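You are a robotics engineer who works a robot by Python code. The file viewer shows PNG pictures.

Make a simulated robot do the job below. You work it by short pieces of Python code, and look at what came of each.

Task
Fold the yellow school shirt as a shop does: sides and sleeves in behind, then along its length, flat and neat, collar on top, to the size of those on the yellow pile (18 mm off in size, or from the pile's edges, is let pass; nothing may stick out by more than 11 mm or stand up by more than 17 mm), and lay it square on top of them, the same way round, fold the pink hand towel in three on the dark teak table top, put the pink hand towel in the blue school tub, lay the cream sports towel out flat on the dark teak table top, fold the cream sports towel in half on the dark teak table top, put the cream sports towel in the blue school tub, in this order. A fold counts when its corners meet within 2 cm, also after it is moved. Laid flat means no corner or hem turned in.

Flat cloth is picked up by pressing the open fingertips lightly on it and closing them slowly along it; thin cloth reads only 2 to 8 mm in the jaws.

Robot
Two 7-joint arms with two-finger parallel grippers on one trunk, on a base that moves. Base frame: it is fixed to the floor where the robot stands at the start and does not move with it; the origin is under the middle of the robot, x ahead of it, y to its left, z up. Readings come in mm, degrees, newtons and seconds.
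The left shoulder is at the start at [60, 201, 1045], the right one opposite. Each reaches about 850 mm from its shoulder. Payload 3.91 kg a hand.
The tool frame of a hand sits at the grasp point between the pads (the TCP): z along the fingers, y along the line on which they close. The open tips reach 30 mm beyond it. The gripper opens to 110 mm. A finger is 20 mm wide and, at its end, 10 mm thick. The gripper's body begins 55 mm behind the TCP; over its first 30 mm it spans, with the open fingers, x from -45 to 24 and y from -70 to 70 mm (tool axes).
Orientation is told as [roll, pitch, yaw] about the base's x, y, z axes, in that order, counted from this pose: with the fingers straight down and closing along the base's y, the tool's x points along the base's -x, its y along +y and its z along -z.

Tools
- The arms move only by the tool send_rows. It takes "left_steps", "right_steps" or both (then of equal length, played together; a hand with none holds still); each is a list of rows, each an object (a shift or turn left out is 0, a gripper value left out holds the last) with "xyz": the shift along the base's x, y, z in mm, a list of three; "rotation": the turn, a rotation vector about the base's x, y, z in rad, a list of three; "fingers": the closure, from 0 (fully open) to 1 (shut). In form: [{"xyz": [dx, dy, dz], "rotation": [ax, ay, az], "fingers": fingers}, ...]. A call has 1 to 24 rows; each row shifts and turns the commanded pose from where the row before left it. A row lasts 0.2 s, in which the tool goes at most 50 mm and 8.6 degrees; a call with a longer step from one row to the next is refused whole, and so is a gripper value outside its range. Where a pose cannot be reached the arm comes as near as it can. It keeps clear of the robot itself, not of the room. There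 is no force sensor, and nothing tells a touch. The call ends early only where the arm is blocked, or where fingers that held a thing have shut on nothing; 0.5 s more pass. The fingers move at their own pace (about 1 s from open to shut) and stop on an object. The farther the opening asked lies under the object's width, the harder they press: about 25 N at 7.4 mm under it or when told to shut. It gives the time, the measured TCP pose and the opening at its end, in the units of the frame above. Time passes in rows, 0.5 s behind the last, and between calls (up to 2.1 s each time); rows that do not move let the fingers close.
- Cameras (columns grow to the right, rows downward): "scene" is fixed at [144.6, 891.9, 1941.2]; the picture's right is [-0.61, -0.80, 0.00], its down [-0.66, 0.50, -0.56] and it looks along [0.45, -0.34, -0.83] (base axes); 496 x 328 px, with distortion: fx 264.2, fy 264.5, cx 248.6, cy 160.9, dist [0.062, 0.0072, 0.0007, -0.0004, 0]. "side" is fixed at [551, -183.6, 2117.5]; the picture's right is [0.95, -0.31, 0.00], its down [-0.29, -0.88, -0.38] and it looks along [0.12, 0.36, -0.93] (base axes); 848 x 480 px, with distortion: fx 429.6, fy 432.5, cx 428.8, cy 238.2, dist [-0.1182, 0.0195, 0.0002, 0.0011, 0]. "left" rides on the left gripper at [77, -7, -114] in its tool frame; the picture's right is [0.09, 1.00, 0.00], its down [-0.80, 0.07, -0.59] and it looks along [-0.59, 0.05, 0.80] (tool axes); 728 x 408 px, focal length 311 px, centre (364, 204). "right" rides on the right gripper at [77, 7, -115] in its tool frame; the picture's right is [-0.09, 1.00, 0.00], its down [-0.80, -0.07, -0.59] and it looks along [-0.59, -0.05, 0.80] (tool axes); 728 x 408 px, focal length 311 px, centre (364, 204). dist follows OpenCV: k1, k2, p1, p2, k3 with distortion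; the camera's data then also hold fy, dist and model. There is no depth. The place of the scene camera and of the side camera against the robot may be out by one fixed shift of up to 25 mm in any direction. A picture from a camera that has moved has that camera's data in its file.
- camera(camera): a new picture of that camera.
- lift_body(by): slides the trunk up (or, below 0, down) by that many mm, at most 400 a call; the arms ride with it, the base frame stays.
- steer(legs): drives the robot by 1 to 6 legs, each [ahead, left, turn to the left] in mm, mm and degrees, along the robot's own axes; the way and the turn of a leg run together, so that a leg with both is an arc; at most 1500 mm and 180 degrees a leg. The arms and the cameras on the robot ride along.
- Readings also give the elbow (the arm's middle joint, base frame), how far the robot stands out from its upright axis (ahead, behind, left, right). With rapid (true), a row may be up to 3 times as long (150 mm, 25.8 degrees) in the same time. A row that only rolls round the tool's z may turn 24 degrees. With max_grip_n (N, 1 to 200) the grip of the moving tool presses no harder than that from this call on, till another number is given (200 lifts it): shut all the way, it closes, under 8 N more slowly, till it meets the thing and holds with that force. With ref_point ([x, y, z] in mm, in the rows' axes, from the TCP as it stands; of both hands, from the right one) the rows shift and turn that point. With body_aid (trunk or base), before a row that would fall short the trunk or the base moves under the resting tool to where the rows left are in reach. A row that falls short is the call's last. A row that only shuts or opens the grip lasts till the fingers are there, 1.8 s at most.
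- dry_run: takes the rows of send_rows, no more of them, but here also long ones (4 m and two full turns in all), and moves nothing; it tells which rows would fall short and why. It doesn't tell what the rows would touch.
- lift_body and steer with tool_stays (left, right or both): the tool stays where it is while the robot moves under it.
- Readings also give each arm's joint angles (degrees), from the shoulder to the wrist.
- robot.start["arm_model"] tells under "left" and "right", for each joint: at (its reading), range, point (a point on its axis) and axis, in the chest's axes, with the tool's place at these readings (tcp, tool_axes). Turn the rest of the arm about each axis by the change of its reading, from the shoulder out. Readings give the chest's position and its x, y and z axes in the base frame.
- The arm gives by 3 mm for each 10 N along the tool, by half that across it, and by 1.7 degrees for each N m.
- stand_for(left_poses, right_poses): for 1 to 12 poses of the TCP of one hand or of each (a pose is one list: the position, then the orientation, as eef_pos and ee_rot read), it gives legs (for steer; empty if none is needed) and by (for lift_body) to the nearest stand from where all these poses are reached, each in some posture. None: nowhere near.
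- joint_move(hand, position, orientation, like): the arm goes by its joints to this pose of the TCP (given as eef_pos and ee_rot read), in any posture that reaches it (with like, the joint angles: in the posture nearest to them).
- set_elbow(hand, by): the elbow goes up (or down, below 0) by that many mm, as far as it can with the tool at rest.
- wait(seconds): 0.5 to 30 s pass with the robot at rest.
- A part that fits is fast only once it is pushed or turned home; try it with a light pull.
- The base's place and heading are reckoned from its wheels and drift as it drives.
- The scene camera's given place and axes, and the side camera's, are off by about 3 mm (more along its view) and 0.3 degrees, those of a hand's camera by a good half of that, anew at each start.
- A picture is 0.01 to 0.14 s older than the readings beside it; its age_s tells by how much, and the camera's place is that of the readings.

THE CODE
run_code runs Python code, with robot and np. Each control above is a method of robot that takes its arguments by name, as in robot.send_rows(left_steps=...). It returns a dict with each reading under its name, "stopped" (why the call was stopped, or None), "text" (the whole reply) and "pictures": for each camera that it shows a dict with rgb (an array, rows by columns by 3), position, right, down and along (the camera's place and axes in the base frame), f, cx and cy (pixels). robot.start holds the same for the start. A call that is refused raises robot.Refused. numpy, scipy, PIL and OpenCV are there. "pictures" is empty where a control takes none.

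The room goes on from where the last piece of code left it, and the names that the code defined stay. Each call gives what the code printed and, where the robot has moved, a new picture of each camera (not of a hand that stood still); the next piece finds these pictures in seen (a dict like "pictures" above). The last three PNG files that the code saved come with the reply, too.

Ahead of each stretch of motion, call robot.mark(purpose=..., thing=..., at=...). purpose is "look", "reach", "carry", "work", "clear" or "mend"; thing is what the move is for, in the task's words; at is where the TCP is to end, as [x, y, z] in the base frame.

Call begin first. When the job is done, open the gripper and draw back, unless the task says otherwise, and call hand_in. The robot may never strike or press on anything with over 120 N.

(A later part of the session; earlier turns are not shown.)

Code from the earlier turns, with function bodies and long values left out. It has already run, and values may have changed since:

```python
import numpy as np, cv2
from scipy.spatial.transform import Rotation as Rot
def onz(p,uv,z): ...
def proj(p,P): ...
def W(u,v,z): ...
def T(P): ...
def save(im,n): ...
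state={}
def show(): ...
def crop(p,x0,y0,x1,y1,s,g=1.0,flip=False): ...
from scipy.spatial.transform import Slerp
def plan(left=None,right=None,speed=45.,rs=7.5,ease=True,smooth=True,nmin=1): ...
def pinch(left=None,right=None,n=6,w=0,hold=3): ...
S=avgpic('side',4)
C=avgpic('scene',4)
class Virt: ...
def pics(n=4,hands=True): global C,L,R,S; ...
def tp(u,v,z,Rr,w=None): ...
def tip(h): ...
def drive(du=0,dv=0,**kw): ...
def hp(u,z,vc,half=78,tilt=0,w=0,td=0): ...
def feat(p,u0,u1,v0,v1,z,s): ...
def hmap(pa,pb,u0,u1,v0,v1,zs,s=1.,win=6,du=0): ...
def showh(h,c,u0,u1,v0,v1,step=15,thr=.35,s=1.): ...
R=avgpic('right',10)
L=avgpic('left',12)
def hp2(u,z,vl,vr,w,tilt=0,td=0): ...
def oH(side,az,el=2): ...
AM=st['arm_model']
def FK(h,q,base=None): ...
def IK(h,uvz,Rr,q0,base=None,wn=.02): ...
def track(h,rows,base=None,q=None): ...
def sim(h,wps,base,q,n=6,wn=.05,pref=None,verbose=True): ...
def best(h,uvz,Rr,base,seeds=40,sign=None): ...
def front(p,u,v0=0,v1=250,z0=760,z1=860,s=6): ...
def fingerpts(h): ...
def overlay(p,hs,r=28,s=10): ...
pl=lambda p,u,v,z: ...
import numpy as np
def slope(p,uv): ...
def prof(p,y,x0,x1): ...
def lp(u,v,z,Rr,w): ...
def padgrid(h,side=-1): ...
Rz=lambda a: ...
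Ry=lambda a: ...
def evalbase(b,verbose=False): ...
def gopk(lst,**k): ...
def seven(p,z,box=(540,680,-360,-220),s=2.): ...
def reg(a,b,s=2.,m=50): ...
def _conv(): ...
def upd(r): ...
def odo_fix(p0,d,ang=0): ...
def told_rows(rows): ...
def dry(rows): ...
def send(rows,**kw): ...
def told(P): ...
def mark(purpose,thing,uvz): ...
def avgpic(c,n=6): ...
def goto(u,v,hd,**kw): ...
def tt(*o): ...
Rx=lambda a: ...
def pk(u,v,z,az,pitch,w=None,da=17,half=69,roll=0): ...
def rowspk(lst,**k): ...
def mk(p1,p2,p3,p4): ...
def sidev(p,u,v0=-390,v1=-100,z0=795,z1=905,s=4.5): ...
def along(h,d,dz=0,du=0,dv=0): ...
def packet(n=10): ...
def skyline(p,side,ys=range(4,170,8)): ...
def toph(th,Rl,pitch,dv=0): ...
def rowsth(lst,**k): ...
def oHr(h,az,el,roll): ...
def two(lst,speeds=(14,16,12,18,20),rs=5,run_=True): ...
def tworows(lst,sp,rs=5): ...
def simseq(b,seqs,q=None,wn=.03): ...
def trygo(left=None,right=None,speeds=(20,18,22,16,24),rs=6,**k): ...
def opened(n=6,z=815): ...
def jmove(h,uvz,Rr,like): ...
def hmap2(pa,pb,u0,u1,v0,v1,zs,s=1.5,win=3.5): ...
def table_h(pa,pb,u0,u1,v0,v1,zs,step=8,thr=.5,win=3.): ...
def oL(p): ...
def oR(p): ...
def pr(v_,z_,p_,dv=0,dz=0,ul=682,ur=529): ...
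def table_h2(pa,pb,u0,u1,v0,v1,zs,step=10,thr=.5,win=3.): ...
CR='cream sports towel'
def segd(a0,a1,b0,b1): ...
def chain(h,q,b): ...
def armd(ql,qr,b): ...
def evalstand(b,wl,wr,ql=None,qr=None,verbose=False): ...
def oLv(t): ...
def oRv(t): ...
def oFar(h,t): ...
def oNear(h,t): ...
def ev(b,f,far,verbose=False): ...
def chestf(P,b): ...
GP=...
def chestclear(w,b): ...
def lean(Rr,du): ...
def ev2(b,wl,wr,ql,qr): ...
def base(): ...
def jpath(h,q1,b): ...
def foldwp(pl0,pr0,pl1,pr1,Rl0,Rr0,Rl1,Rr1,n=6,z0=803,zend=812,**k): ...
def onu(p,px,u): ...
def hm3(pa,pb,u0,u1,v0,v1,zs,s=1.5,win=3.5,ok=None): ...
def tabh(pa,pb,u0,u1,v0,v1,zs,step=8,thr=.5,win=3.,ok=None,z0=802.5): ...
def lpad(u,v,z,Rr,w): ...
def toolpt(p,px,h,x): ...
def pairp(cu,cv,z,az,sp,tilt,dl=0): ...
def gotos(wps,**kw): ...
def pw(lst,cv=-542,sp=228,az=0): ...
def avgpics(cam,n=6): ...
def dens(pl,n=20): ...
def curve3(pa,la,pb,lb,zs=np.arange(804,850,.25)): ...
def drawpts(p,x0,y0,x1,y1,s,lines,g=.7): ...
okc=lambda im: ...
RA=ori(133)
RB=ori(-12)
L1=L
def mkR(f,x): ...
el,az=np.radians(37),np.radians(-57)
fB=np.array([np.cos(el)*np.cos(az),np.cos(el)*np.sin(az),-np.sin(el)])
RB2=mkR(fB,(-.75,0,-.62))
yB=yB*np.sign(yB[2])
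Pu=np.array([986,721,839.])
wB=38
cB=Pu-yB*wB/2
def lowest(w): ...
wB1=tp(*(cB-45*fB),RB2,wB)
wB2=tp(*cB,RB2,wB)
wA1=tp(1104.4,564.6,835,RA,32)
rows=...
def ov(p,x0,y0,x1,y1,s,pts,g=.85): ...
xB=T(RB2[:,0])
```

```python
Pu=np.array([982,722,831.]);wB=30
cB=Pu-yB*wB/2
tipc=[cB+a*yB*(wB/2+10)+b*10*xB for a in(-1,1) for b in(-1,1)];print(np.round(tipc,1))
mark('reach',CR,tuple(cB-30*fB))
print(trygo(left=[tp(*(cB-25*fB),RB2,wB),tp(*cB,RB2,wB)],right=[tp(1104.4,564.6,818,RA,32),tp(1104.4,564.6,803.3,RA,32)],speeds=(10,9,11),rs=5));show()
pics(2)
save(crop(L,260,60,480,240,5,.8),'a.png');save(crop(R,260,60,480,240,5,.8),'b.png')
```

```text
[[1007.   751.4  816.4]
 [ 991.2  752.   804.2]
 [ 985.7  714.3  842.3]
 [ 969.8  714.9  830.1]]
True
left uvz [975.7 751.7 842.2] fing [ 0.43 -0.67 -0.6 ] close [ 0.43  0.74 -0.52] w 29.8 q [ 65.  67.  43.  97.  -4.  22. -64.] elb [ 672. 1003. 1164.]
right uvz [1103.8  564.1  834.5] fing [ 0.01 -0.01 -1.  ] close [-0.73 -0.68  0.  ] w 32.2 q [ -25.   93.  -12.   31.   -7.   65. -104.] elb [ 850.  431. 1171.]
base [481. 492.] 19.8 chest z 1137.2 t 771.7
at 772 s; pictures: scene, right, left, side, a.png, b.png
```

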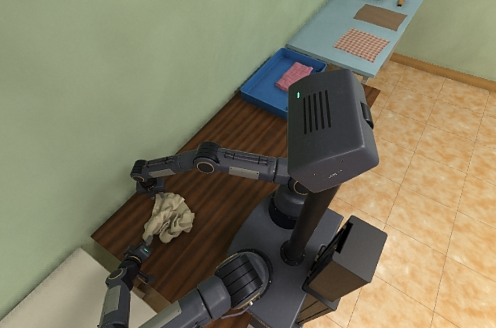

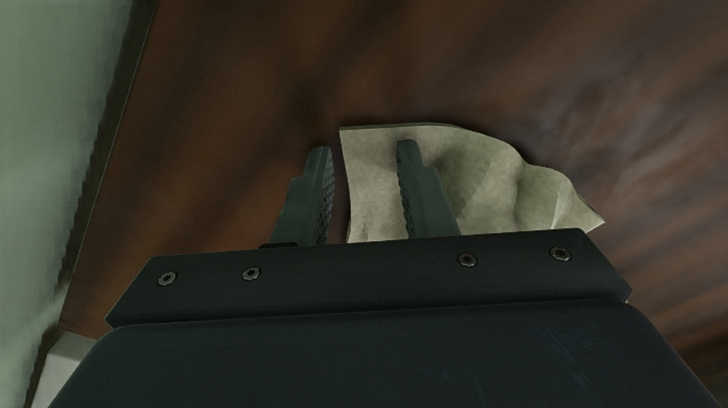

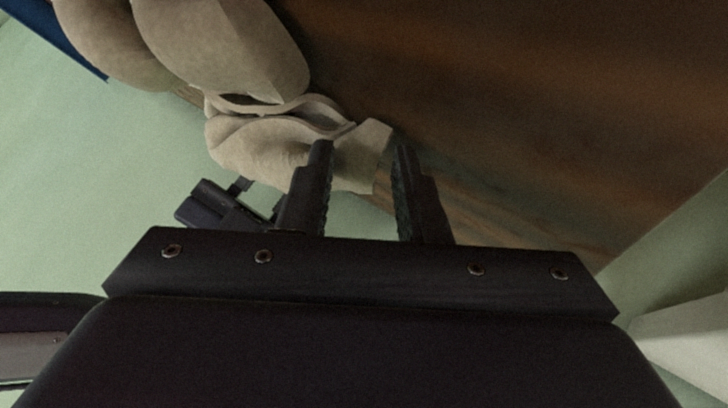

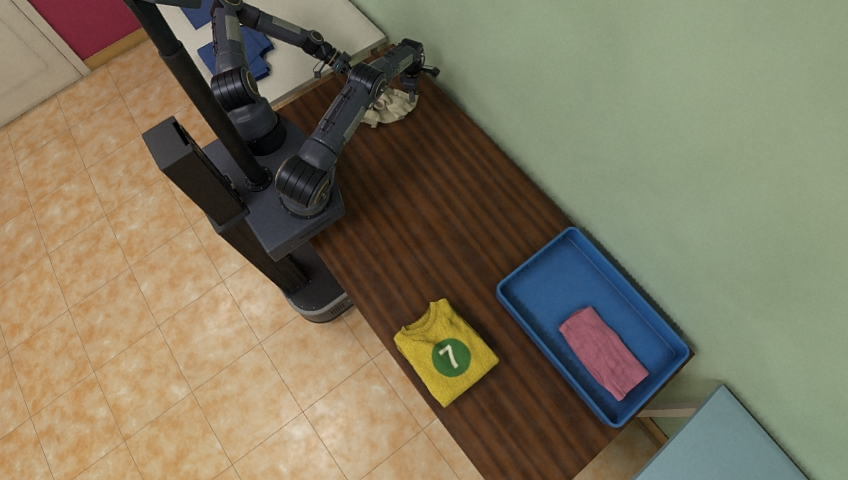

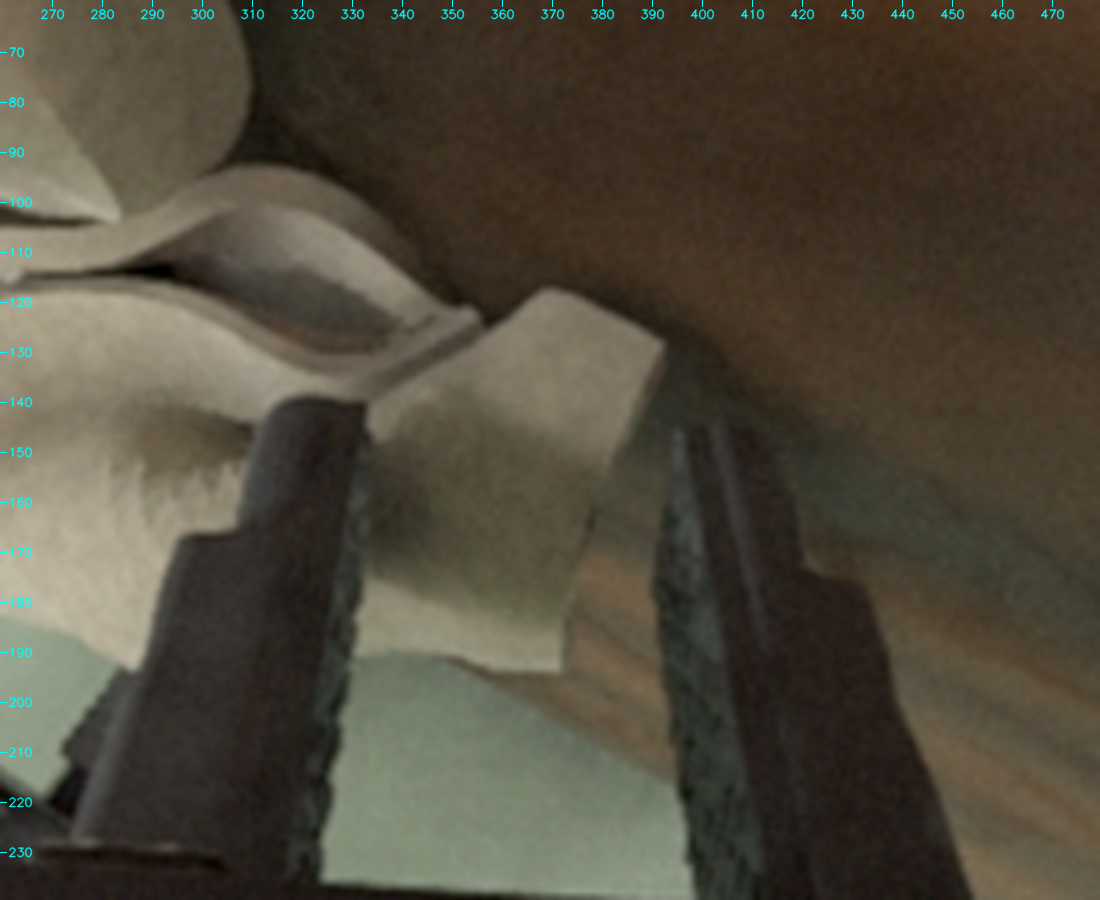

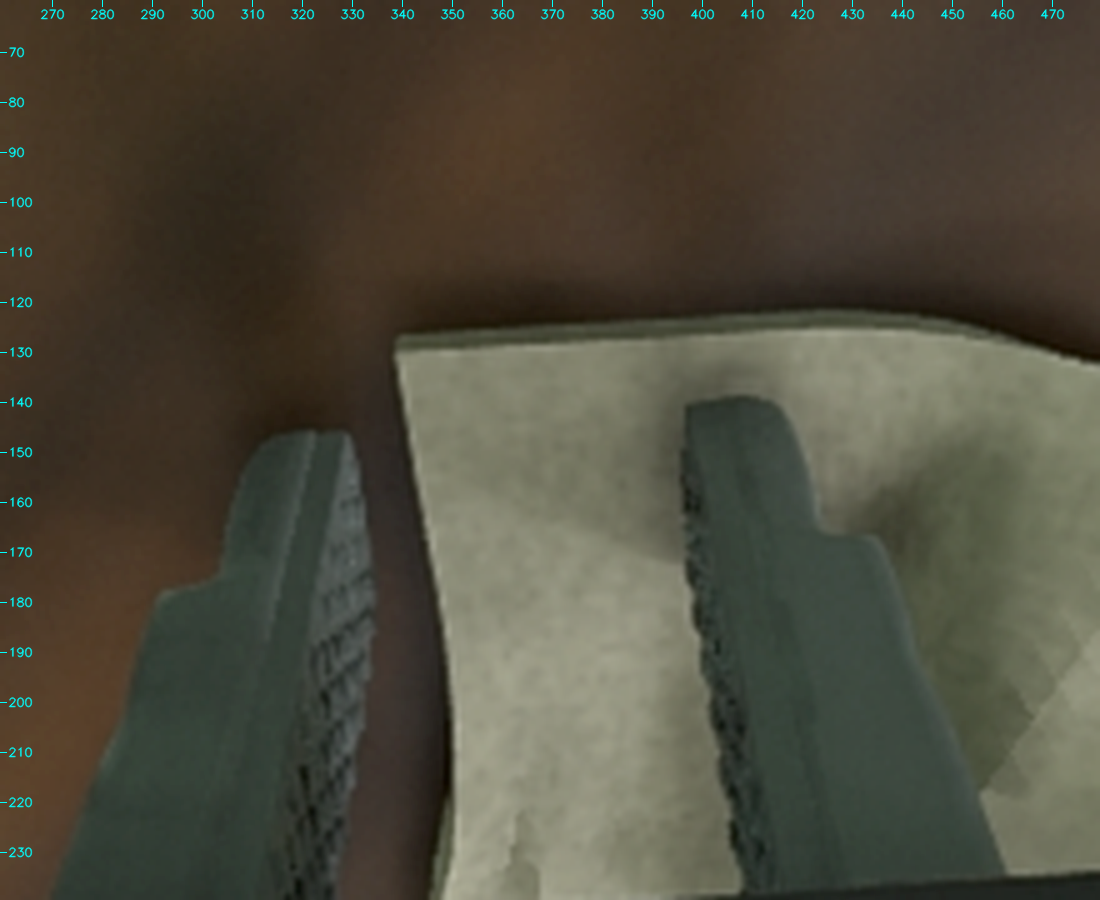

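```python
mark('work',CR,(1095,556,833))
r=pinch(left=tuple(yB*7+fB*2),right=(-8.5,-8,-.6),n=7);show()
pics(2)
save(crop(L,290,80,440,230,7,.8),'a.png');save(crop(R,290,80,440,230,7,.8),'b.png')
```

```text
left uvz [974.2 745.2 843.9] fing [ 0.44 -0.67 -0.6 ] close [ 0.42  0.74 -0.52] w 3.6 q [ 65.  67.  43.  99.  -4.  21. -64.] elb [ 673. 1003. 1165.]
right uvz [1096.   556.8  834.8] fing [ 0.01 -0.01 -1.  ] close [-0.73 -0.68 -0.  ] w 4.7 q [ -25.   90.  -12.   37.   -7.   62. -104.] elb [ 849.  427. 1188.]
base [481. 492.] 19.7 chest z 1137.1 t 774.3
at 774 s; pictures: scene, right, left, side, a.png, b.png
```

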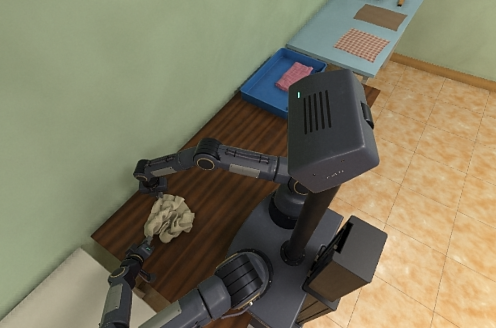

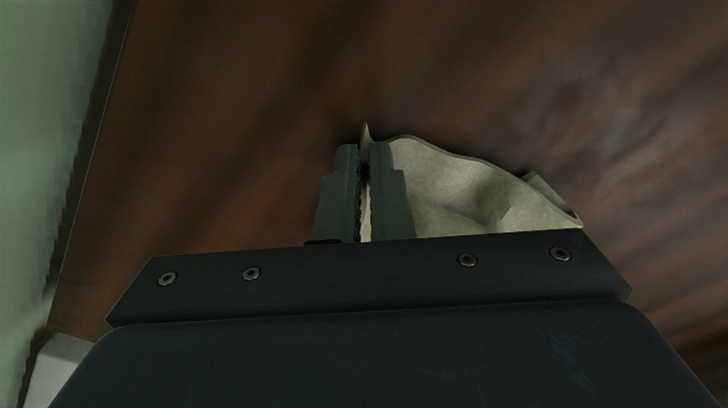

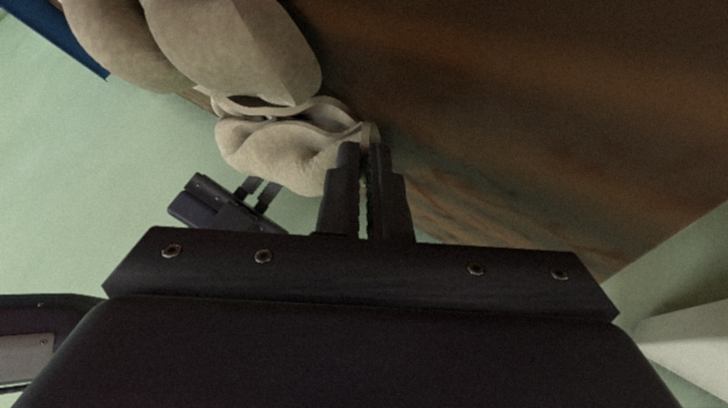

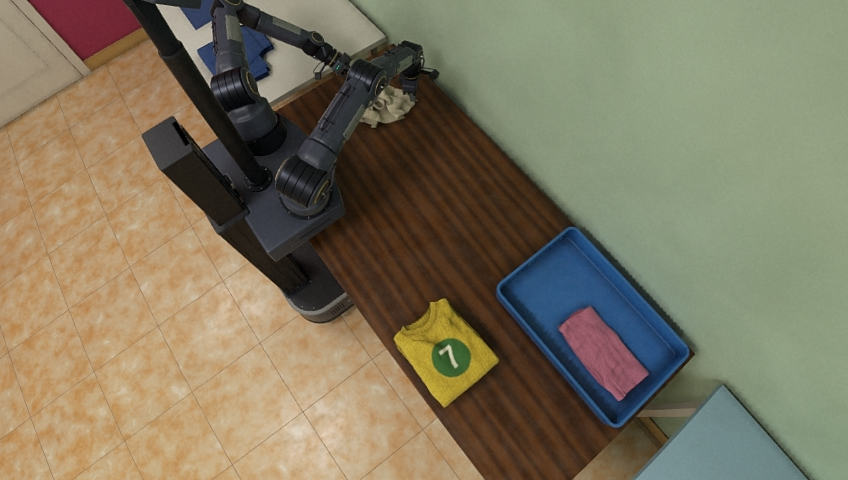

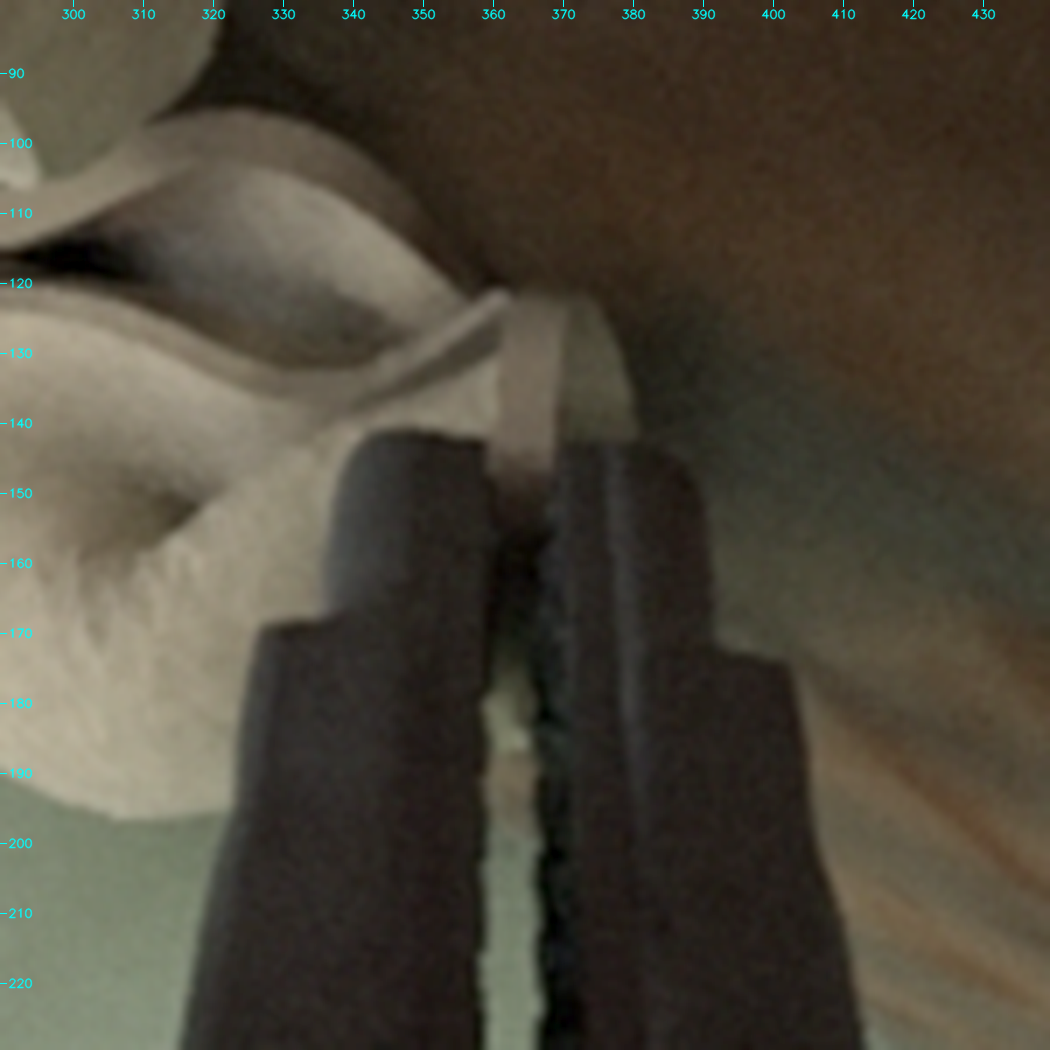

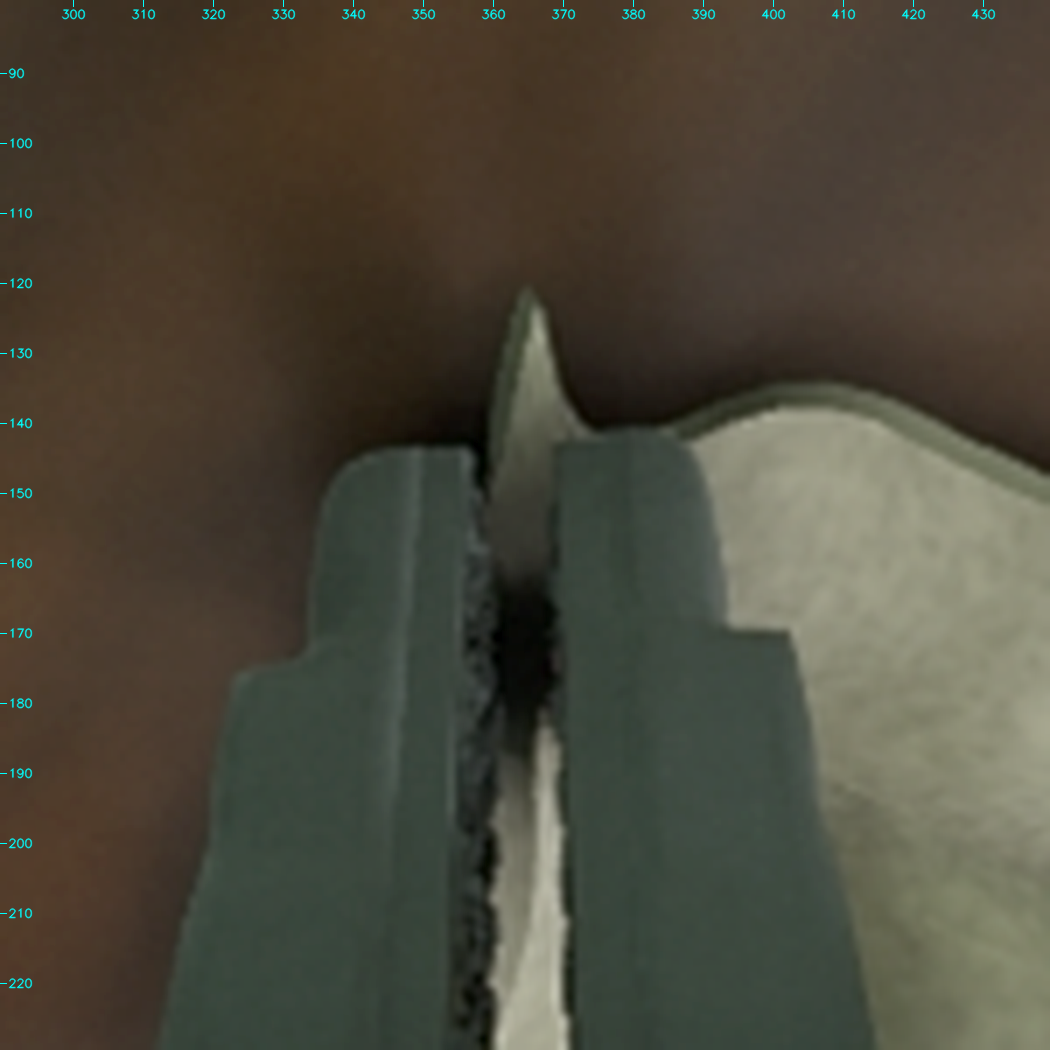

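```python
print(np.array(AM['left']['range']).tolist())
def sl(Ra,Rb,t): return Slerp([0,1],Rot.from_matrix([Ra,Rb]))(t).as_matrix()
l3,r3=pairp(1000,575,1060,8,212,35)
l1=tp(990,718,880,sl(RB2,l3[1],.22),0);r1=tp(1085,545,870,sl(RA,r3[1],.15),0)
l2=tp(988,700,965,sl(RB2,l3[1],.6),0);r2=tp(1052,505,960,sl(RA,r3[1],.55),0)
evalstand(base(),[l1,l2,l3],[r1,r2,r3],np.array(state['left_joint angles']),np.array(state['right_joint angles']),True)
mark('work',CR,l3[0])
print(trygo(left=[l1,l2,l3],right=[r1,r2,r3],speeds=(20,18,22),rs=5));show()
pics(2)
save(crop(C,100,130,260,290,6),'a.png');save(crop(S,320,20,480,160,6),'b.png')
```

```text
[[-129.0, 129.0], [-84.0, 118.0], [-147.0, 147.0], [2.0, 152.0], [-164.0, 164.0], [-115.0, 115.0], [-172.0, 172.0]]
[978. 734. 902.] [ 52.  51.  36. 105.  -8.  16. -60.] [1082.  544.  900.] [ -29.   76.  -14.   54.   -6.   54. -100.] (np.float64(0.0), 217, 53, 105) (np.int64(3), np.int64(3))
[975. 707. 991.] [ 16.  28.  10. 114. -26.  13. -46.] [1042.  502.  988.] [-39.  55. -23.  85.  -5.  32. -87.] (np.float64(0.0), 215, 85, 114) (np.int64(3), np.int64(3))
[ 968.  678. 1085.] [ -7.  18.   7. 118. -71.  32. -17.] [ 998.  468. 1085.] [-62.  41. -45. 105.  -3.  18. -70.] (np.float64(0.0), 212, 105, 118) (np.int64(3), np.int64(3))
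True
left uvz [ 969.2  675.7 1085.6] fing [ 0.57  0.08 -0.82] close [0.81 0.11 0.58] w 3.1 q [-38.  19. -28. 119. -59.  22. -25.] elb [ 630.  739. 1461.]
right uvz [ 997.7  466.9 1085.3] fing [ 0.57  0.07 -0.82] close [-0.81 -0.11 -0.57] w 4.5 q [-62.  40. -44. 106.  -8.  18. -65.] elb [ 644.  381. 1447.]
base [481. 492.] 19.7 chest z 1137.6 t 778.8
at 780 s; pictures: scene, right, left, side, a.png, b.png
```

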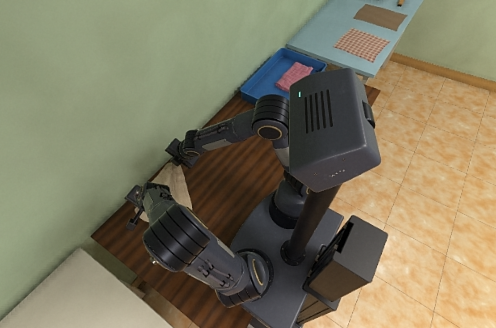

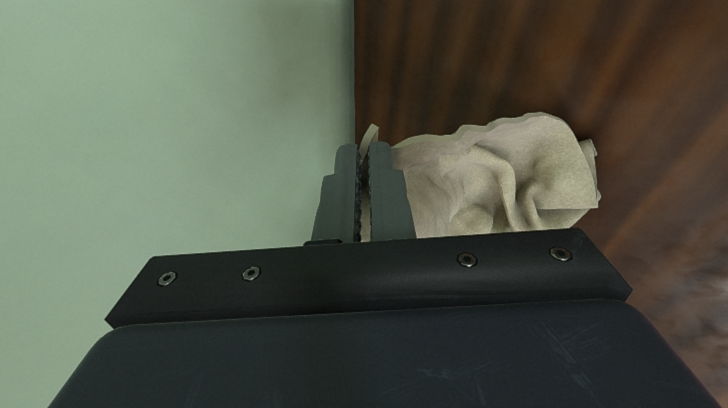

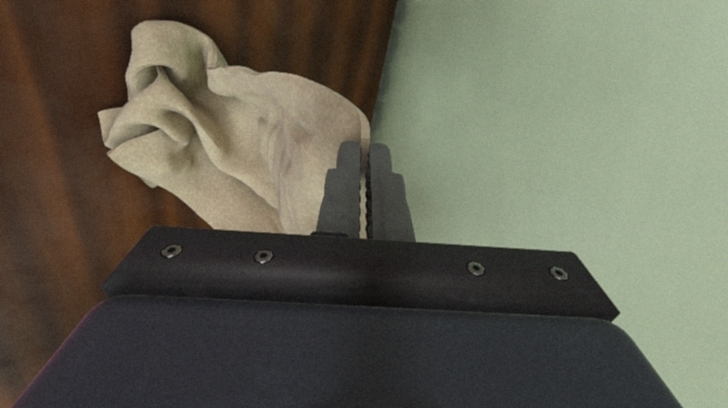

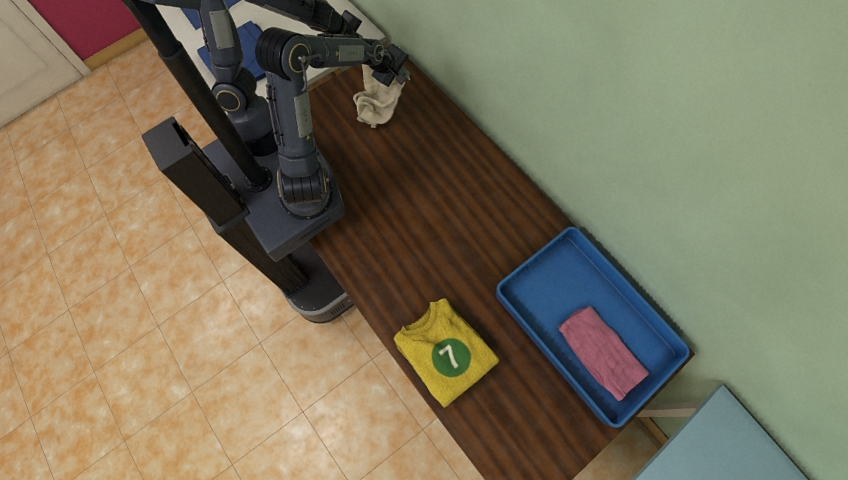

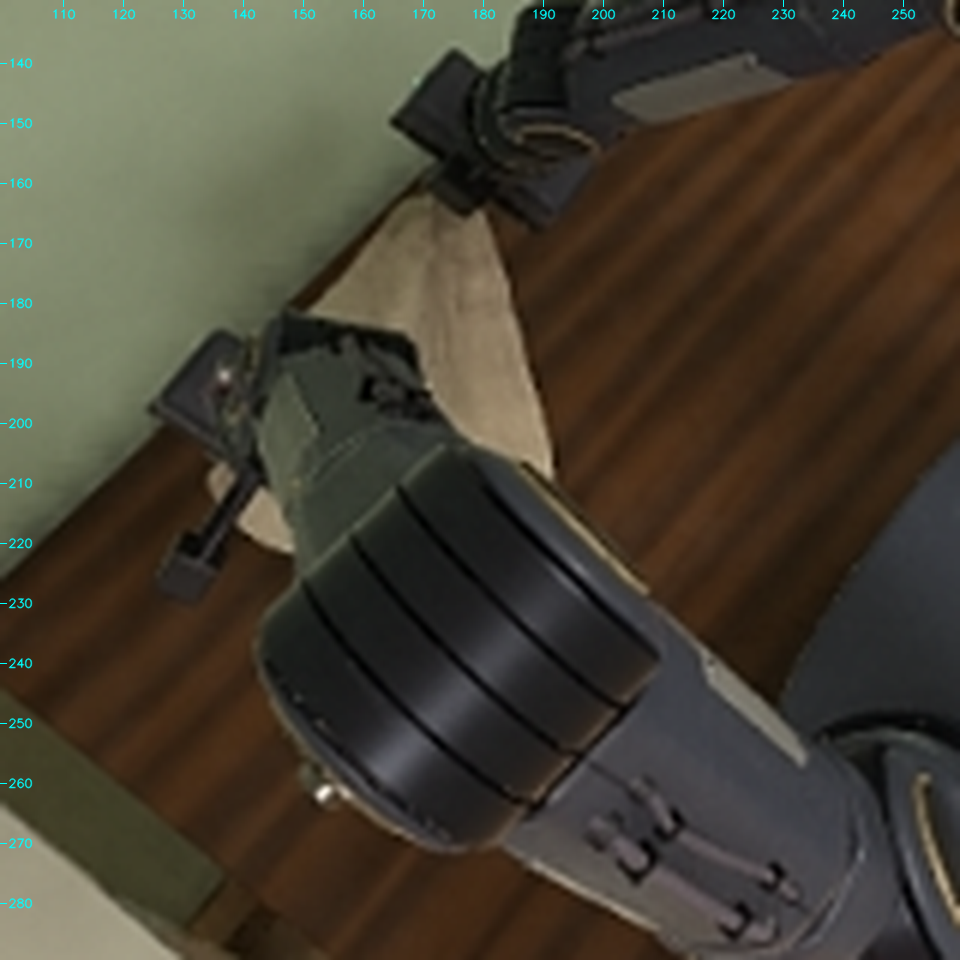

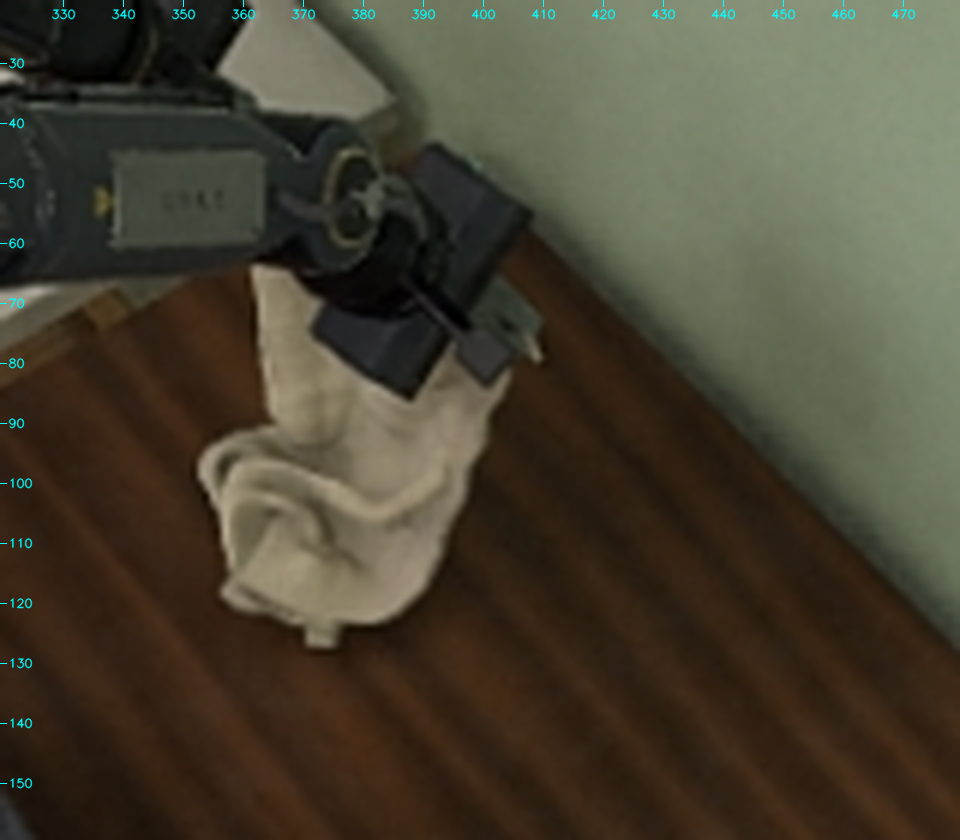

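```python
A=[pairp(1012,562,1170,5,213,48),pairp(1035,545,1310,0,214,60)]
evalstand(base(),[a[0] for a in A],[a[1] for a in A],np.array(state['left_joint angles']),np.array(state['right_joint angles']),True)
mark('work',CR,A[-1][0][0])
print(trygo(left=[a[0] for a in A],right=[a[1] for a in A],speeds=(20,18,22),rs=5));show()
pics(2)
save(crop(C,80,110,260,290,5),'a.png');save(crop(S,320,0,480,160,6),'b.png')
```

```text
[ 981.  666. 1190.] [-44.   9. -26. 115. -66.  30. -23.] [ 999.  454. 1190.] [-79.  34. -61. 106. -13.  18. -60.] (np.float64(0.0), 213, 105, 115) (np.int64(3), np.int64(3))
[1009.  652. 1325.] [-47.   4. -22. 101. -60.  35. -39.] [1009.  438. 1325.] [-93.  32. -76.  95. -18.  27. -56.] (np.float64(0.0), 213, 95, 100) (np.int64(3), np.int64(3))
True
left uvz [1009.8  650.  1325.4] fing [ 0.87 -0.   -0.5 ] close [ 0.5  -0.    0.87] w 3.1 q [-47.   4. -22. 102. -61.  35. -37.] elb [ 555.  794. 1459.]
right uvz [1008.1  437.3 1325.3] fing [ 0.87 -0.01 -0.5 ] close [-0.5   0.01 -0.87] w 4.5 q [-95.  33. -80.  96. -15.  27. -57.] elb [ 527.  367. 1466.]
base [481. 492.] 19.7 chest z 1136.7 t 783.6
at 787 s; pictures: scene, right, left, side, a.png, b.png
```

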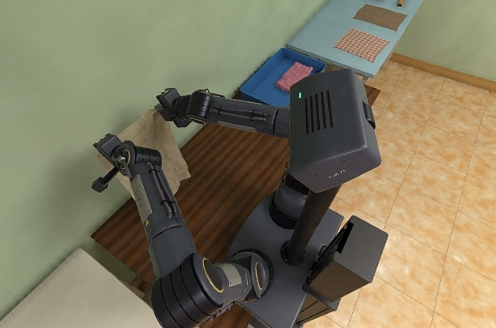

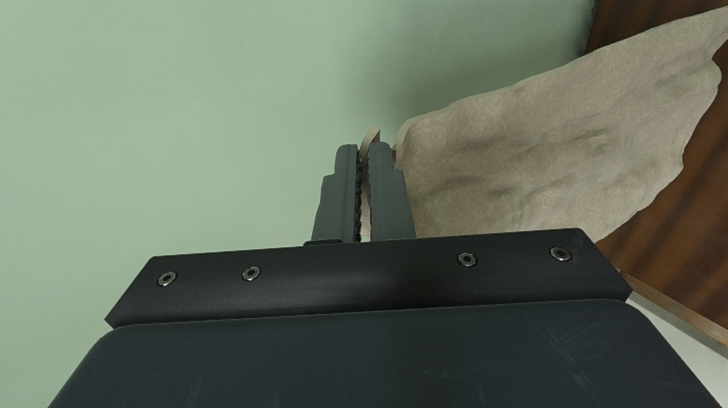

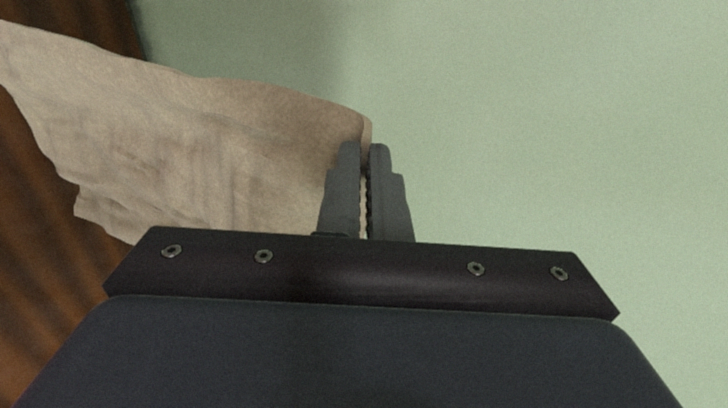

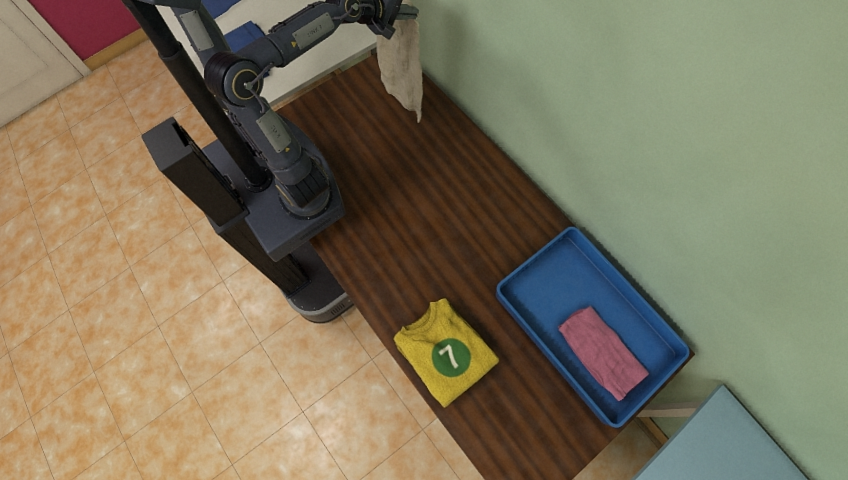

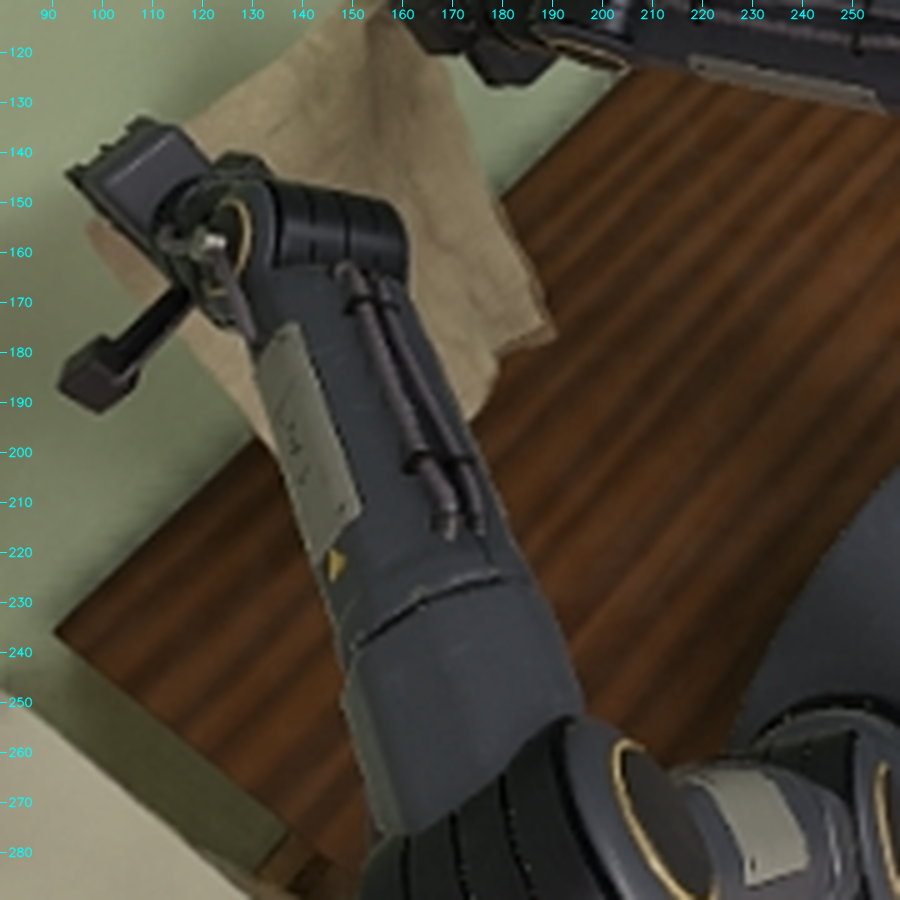

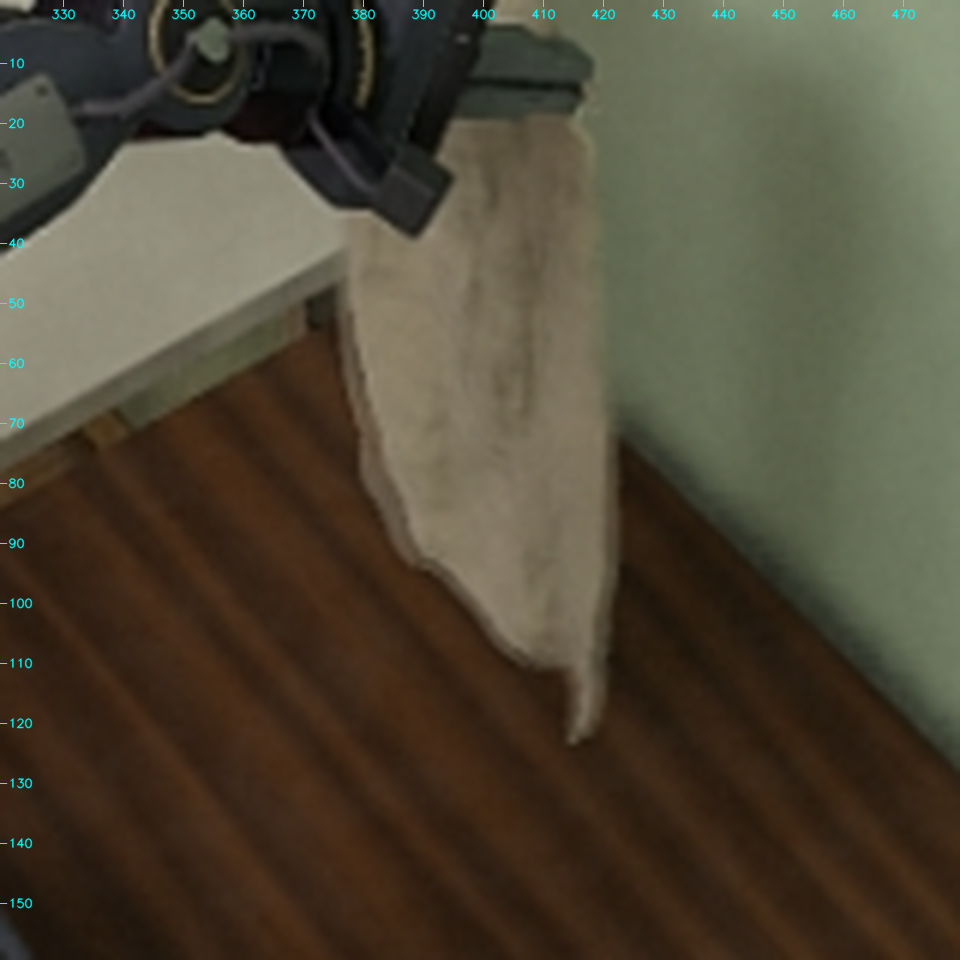

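```python
pics(1)
save(crop(C,85,85,215,215,7),'a.png');save(crop(S,360,0,450,135,7),'b.png')
save(np.hstack([L['rgb'][:260,:400],R['rgb'][:260,328:]]).repeat(2,0).repeat(2,1),'c.png')
print(state.get('time'))
```

```text
783.6
at 789 s; pictures: a.png, b.png, c.png
```

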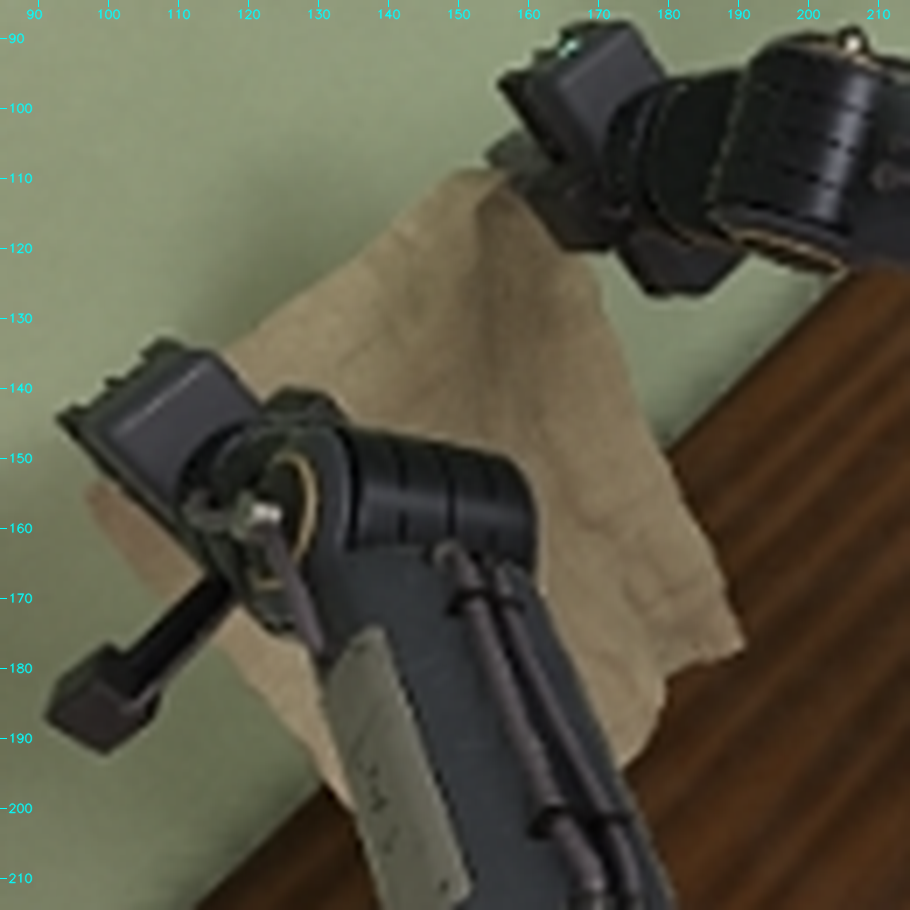

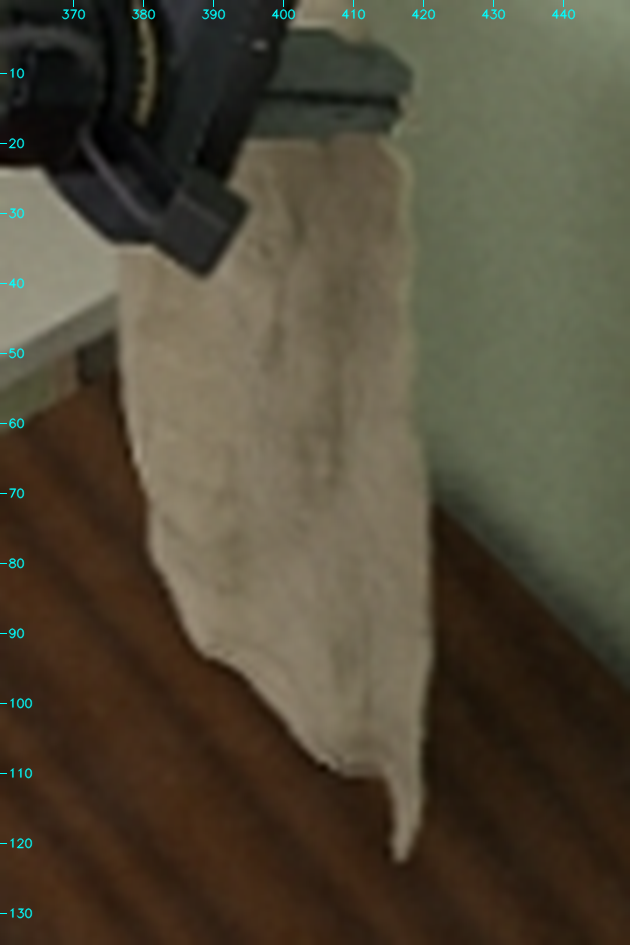

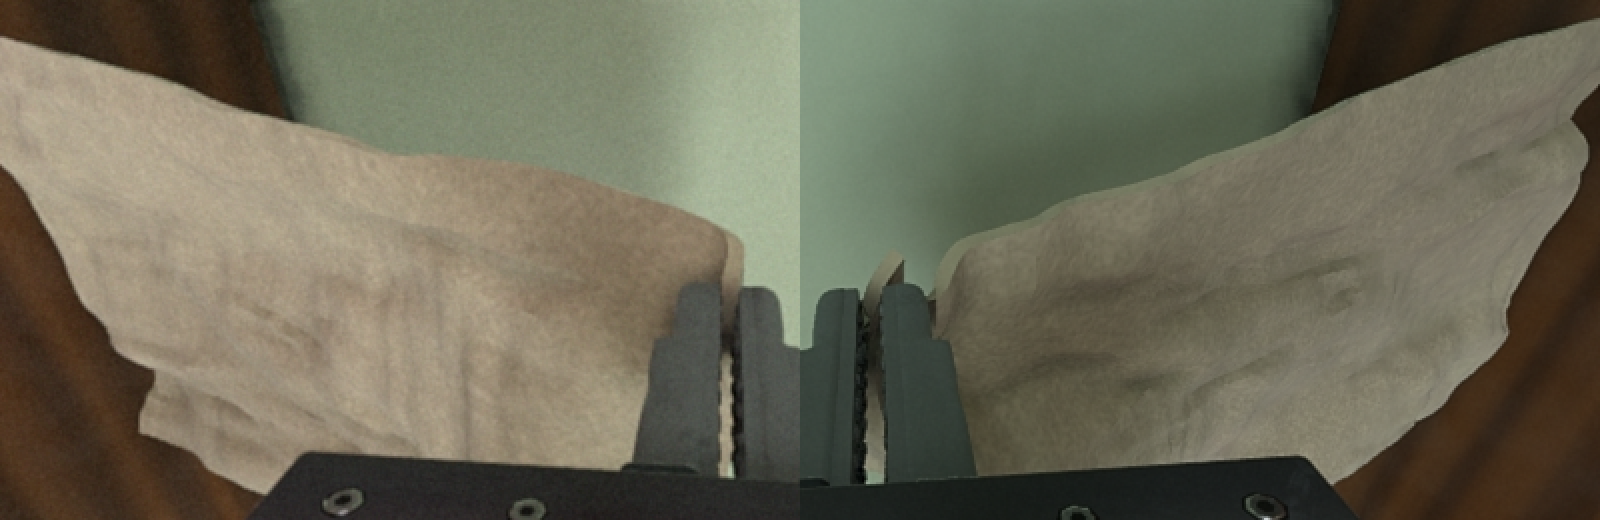

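```python
print('BR',tt((S,(416.5,122.5)),(C,(191,177.3))),tt((S,(416.5,122.5)),(L,(70,216.5))))
for px in [(381,78),(388,92),(406,109),(414,110)]: print(px,[np.round(T(onu(S,px,u))) for u in (1020,1040,1060)])
for px in [(156,109),(149,109),(143,114),(136,121),(127,127),(118,134),(97,154)]: print(px,[np.round(T(onu(C,px,u))) for u in (1035,1050,1065)])
```

```text
BR (array([1006.4,  418.8,  869.5]), [1.6, 1.6]) (array([1008.4,  418.5,  870.9]), [0.8, 0.8])
(381, 78) [array([1179.,  274.,  885.]), array([1210.,  301.,  841.]), array([1241.,  329.,  797.])]
(388, 92) [array([1166.,  237.,  844.]), array([1197.,  263.,  798.]), array([1227.,  289.,  752.])]
(406, 109) [array([1128.,  129.,  857.]), array([1157.,  152.,  812.]), array([1186.,  174.,  766.])]
(414, 110) [array([1111.,   82.,  900.]), array([1140.,  102.,  857.]), array([1168.,  123.,  813.])]
(156, 109) [array([1122.,   66., 1301.]), array([1133.,   53., 1285.]), array([1144.,   39., 1269.])]
(149, 109) [array([1129.,   88., 1319.]), array([1140.,   75., 1304.]), array([1152.,   62., 1289.])]
(143, 114) [array([1138.,  112., 1319.]), array([1149.,  100., 1304.]), array([1161.,   87., 1289.])]
(136, 121) [array([1148.,  141., 1315.]), array([1160.,  129., 1300.]), array([1171.,  118., 1284.])]
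(127, 127) [array([1159.,  173., 1319.]), array([1171.,  162., 1304.]), array([1183.,  151., 1288.])]
(118, 134) [array([1170.,  204., 1320.]), array([1183.,  194., 1304.]), array([1195.,  184., 1289.])]
(97, 154) [array([1196.,  278., 1310.]), array([1209.,  269., 1295.]), array([1222.,  261., 1280.])]
at 789 s; pictures: none, as the robot has not moved
```

```python
b=(265,400,1135,0)
seq=[(819,1310,60,452),(1000,1300,68,420),(1140,1275,76,400),(1140,1243,76,400),(1060,1175,72,400),(930,1065,62,400),(800,950,48,400),(700,865,36,400),(650,825,30,400),(628,812,28,400)]
A=[pairp(u,v,z,0,214,t) for u,z,t,v in seq]
ql=np.array(state['left_joint angles']);qr=np.array(state['right_joint angles'])
evalstand(b,[a[0] for a in A],[a[1] for a in A],ql,qr,True)
print(ev2(b,[a[0] for a in A],[a[1] for a in A],ql,qr))
```

```text
[ 793.  559. 1325.] [-47.   4. -23. 101. -60.  35. -38.] [ 793.  345. 1325.] [-93.  33. -78.  95. -15.  26. -58.] (np.float64(0.0), 213, 95, 100) (np.int64(3), np.int64(3))
[ 972.  527. 1311.] [-30.  33. -19.  71. -55.  20. -40.] [ 972.  313. 1311.] [-50.  44. -51.  69.  -6.  16. -69.] (np.float64(0.0), 213, 69, 71) (np.int64(3), np.int64(3))
[1111.  507. 1282.] [-17.  61.  -8.  31. -49.  21. -52.] [1111.  293. 1282.] [-24.  64. -40.  30.  -1.  18. -74.] (np.float64(0.0), 214, 30, 30) (np.int64(3), np.int64(3))
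[1111.  507. 1250.] [-18.  62. -16.  36. -51.  15. -43.] [1111.  293. 1250.] [-25.  65. -41.  36.  -0.  12. -72.] (np.float64(0.0), 214, 36, 36) (np.int64(3), np.int64(3))
[1031.  507. 1184.] [ -13.   49.    2.   70. -118.   23.   14.] [1031.  293. 1184.] [-38.  57. -47.  70.   1.  -5. -72.] (np.float64(0.0), 213, 69, 69) (np.int64(3), np.int64(3))
[ 904.  507. 1079.] [  -8.   42.    9.  102. -134.   36.   34.] [ 904.  293. 1079.] [-49.  54. -50. 102.   4. -18. -72.] (np.float64(0.0), 213, 101, 101) (np.int64(2), np.int64(2))
[778. 507. 970.] [  -5.   45.   11.  122. -137.   44.   44.] [778. 293. 970.] [-51.  56. -45. 122.   5. -25. -70.] (np.float64(0.0), 211, 121, 121) (np.int64(2), np.int64(2))
[682. 507. 889.] [  -3.   54.   12.  132. -140.   50.   52.] [682. 293. 889.] [-49.  63. -36. 131.   6. -31. -66.] (np.float64(0.0), 209, 131, 131) (np.int64(2), np.int64(2))
[635. 507. 851.] [  -2.   61.   11.  135. -142.   53.   56.] [635. 293. 851.] [-47.  68. -31. 134.   7. -34. -64.] (np.float64(0.0), 207, 134, 134) (np.int64(2), np.int64(2))
[614. 507. 838.] [  -2.   64.   11.  136. -143.   56.   58.] [614. 293. 838.] [-46.  71. -29. 136.   8. -36. -63.] (np.float64(0.0), 206, 135, 136) (np.int64(2), np.int64(2))
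[(0.0, 213, 95, 304), (0.0, 213, 69, 351), (0.0, 214, 30, 493), (0.0, 214, 36, 493), (0.0, 213, 69, 413), (0.0, 213, 101, 288), (0.0, 211, 121, 175), (0.0, 209, 131, 97), (0.0, 207, 134, 61), (0.0, 206, 135, 43)]
at 789 s; pictures: none, as the robot has not moved
```

```python
mark('work',CR,(1105,507,1270))
r=drive(262-base()[0],400-base()[1]);print(r.get('stopped'),base());show()
cv=400
seq=[(980,1298,66,420),(1128,1268,74,cv)]
A=[pairp(u,v,z,0,215,t) for u,z,t,v in seq]
print(trygo(left=[a[0] for a in A],right=[a[1] for a in A],speeds=(24,22,26),rs=5));show()
pics(1)
save(crop(C,120,70,290,240,5),'a.png');save(crop(S,340,0,520,180,5),'b.png')
```

```text
None (264.5877591145927, 401.75609456345137, 1135, 0.3000000000000007)
left uvz [ 789.7  556.8 1325.8] fing [ 0.87 -0.01 -0.5 ] close [ 0.5  -0.    0.87] w 3.1 q [-47.   4. -22. 101. -60.  35. -38.] elb [ 335.  701. 1459.]
right uvz [ 787.6  344.1 1325.3] fing [ 0.87 -0.01 -0.5 ] close [-0.5   0.01 -0.87] w 4.5 q [-95.  33. -80.  96. -15.  27. -57.] elb [ 308.  274. 1466.]
base [265. 402.] 19.8 chest z 1136.7 t 790.9
True
left uvz [1099.7  505.7 1276.5] fing [ 0.96 -0.   -0.27] close [ 0.27 -0.01  0.96] w 3.1 q [-19.  58. -11.  37. -48.  20. -50.] elb [ 594.  575. 1336.]
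right uvz [1098.3  290.8 1276. ] fing [ 0.96 -0.02 -0.28] close [-0.28  0.01 -0.96] w 4.5 q [-27.  61. -39.  38.  -7.  16. -69.] elb [ 586.  267. 1338.]
base [265. 402.] 19.8 chest z 1136.7 t 795.6
at 798 s; pictures: scene, right, left, side, a.png, b.png
```

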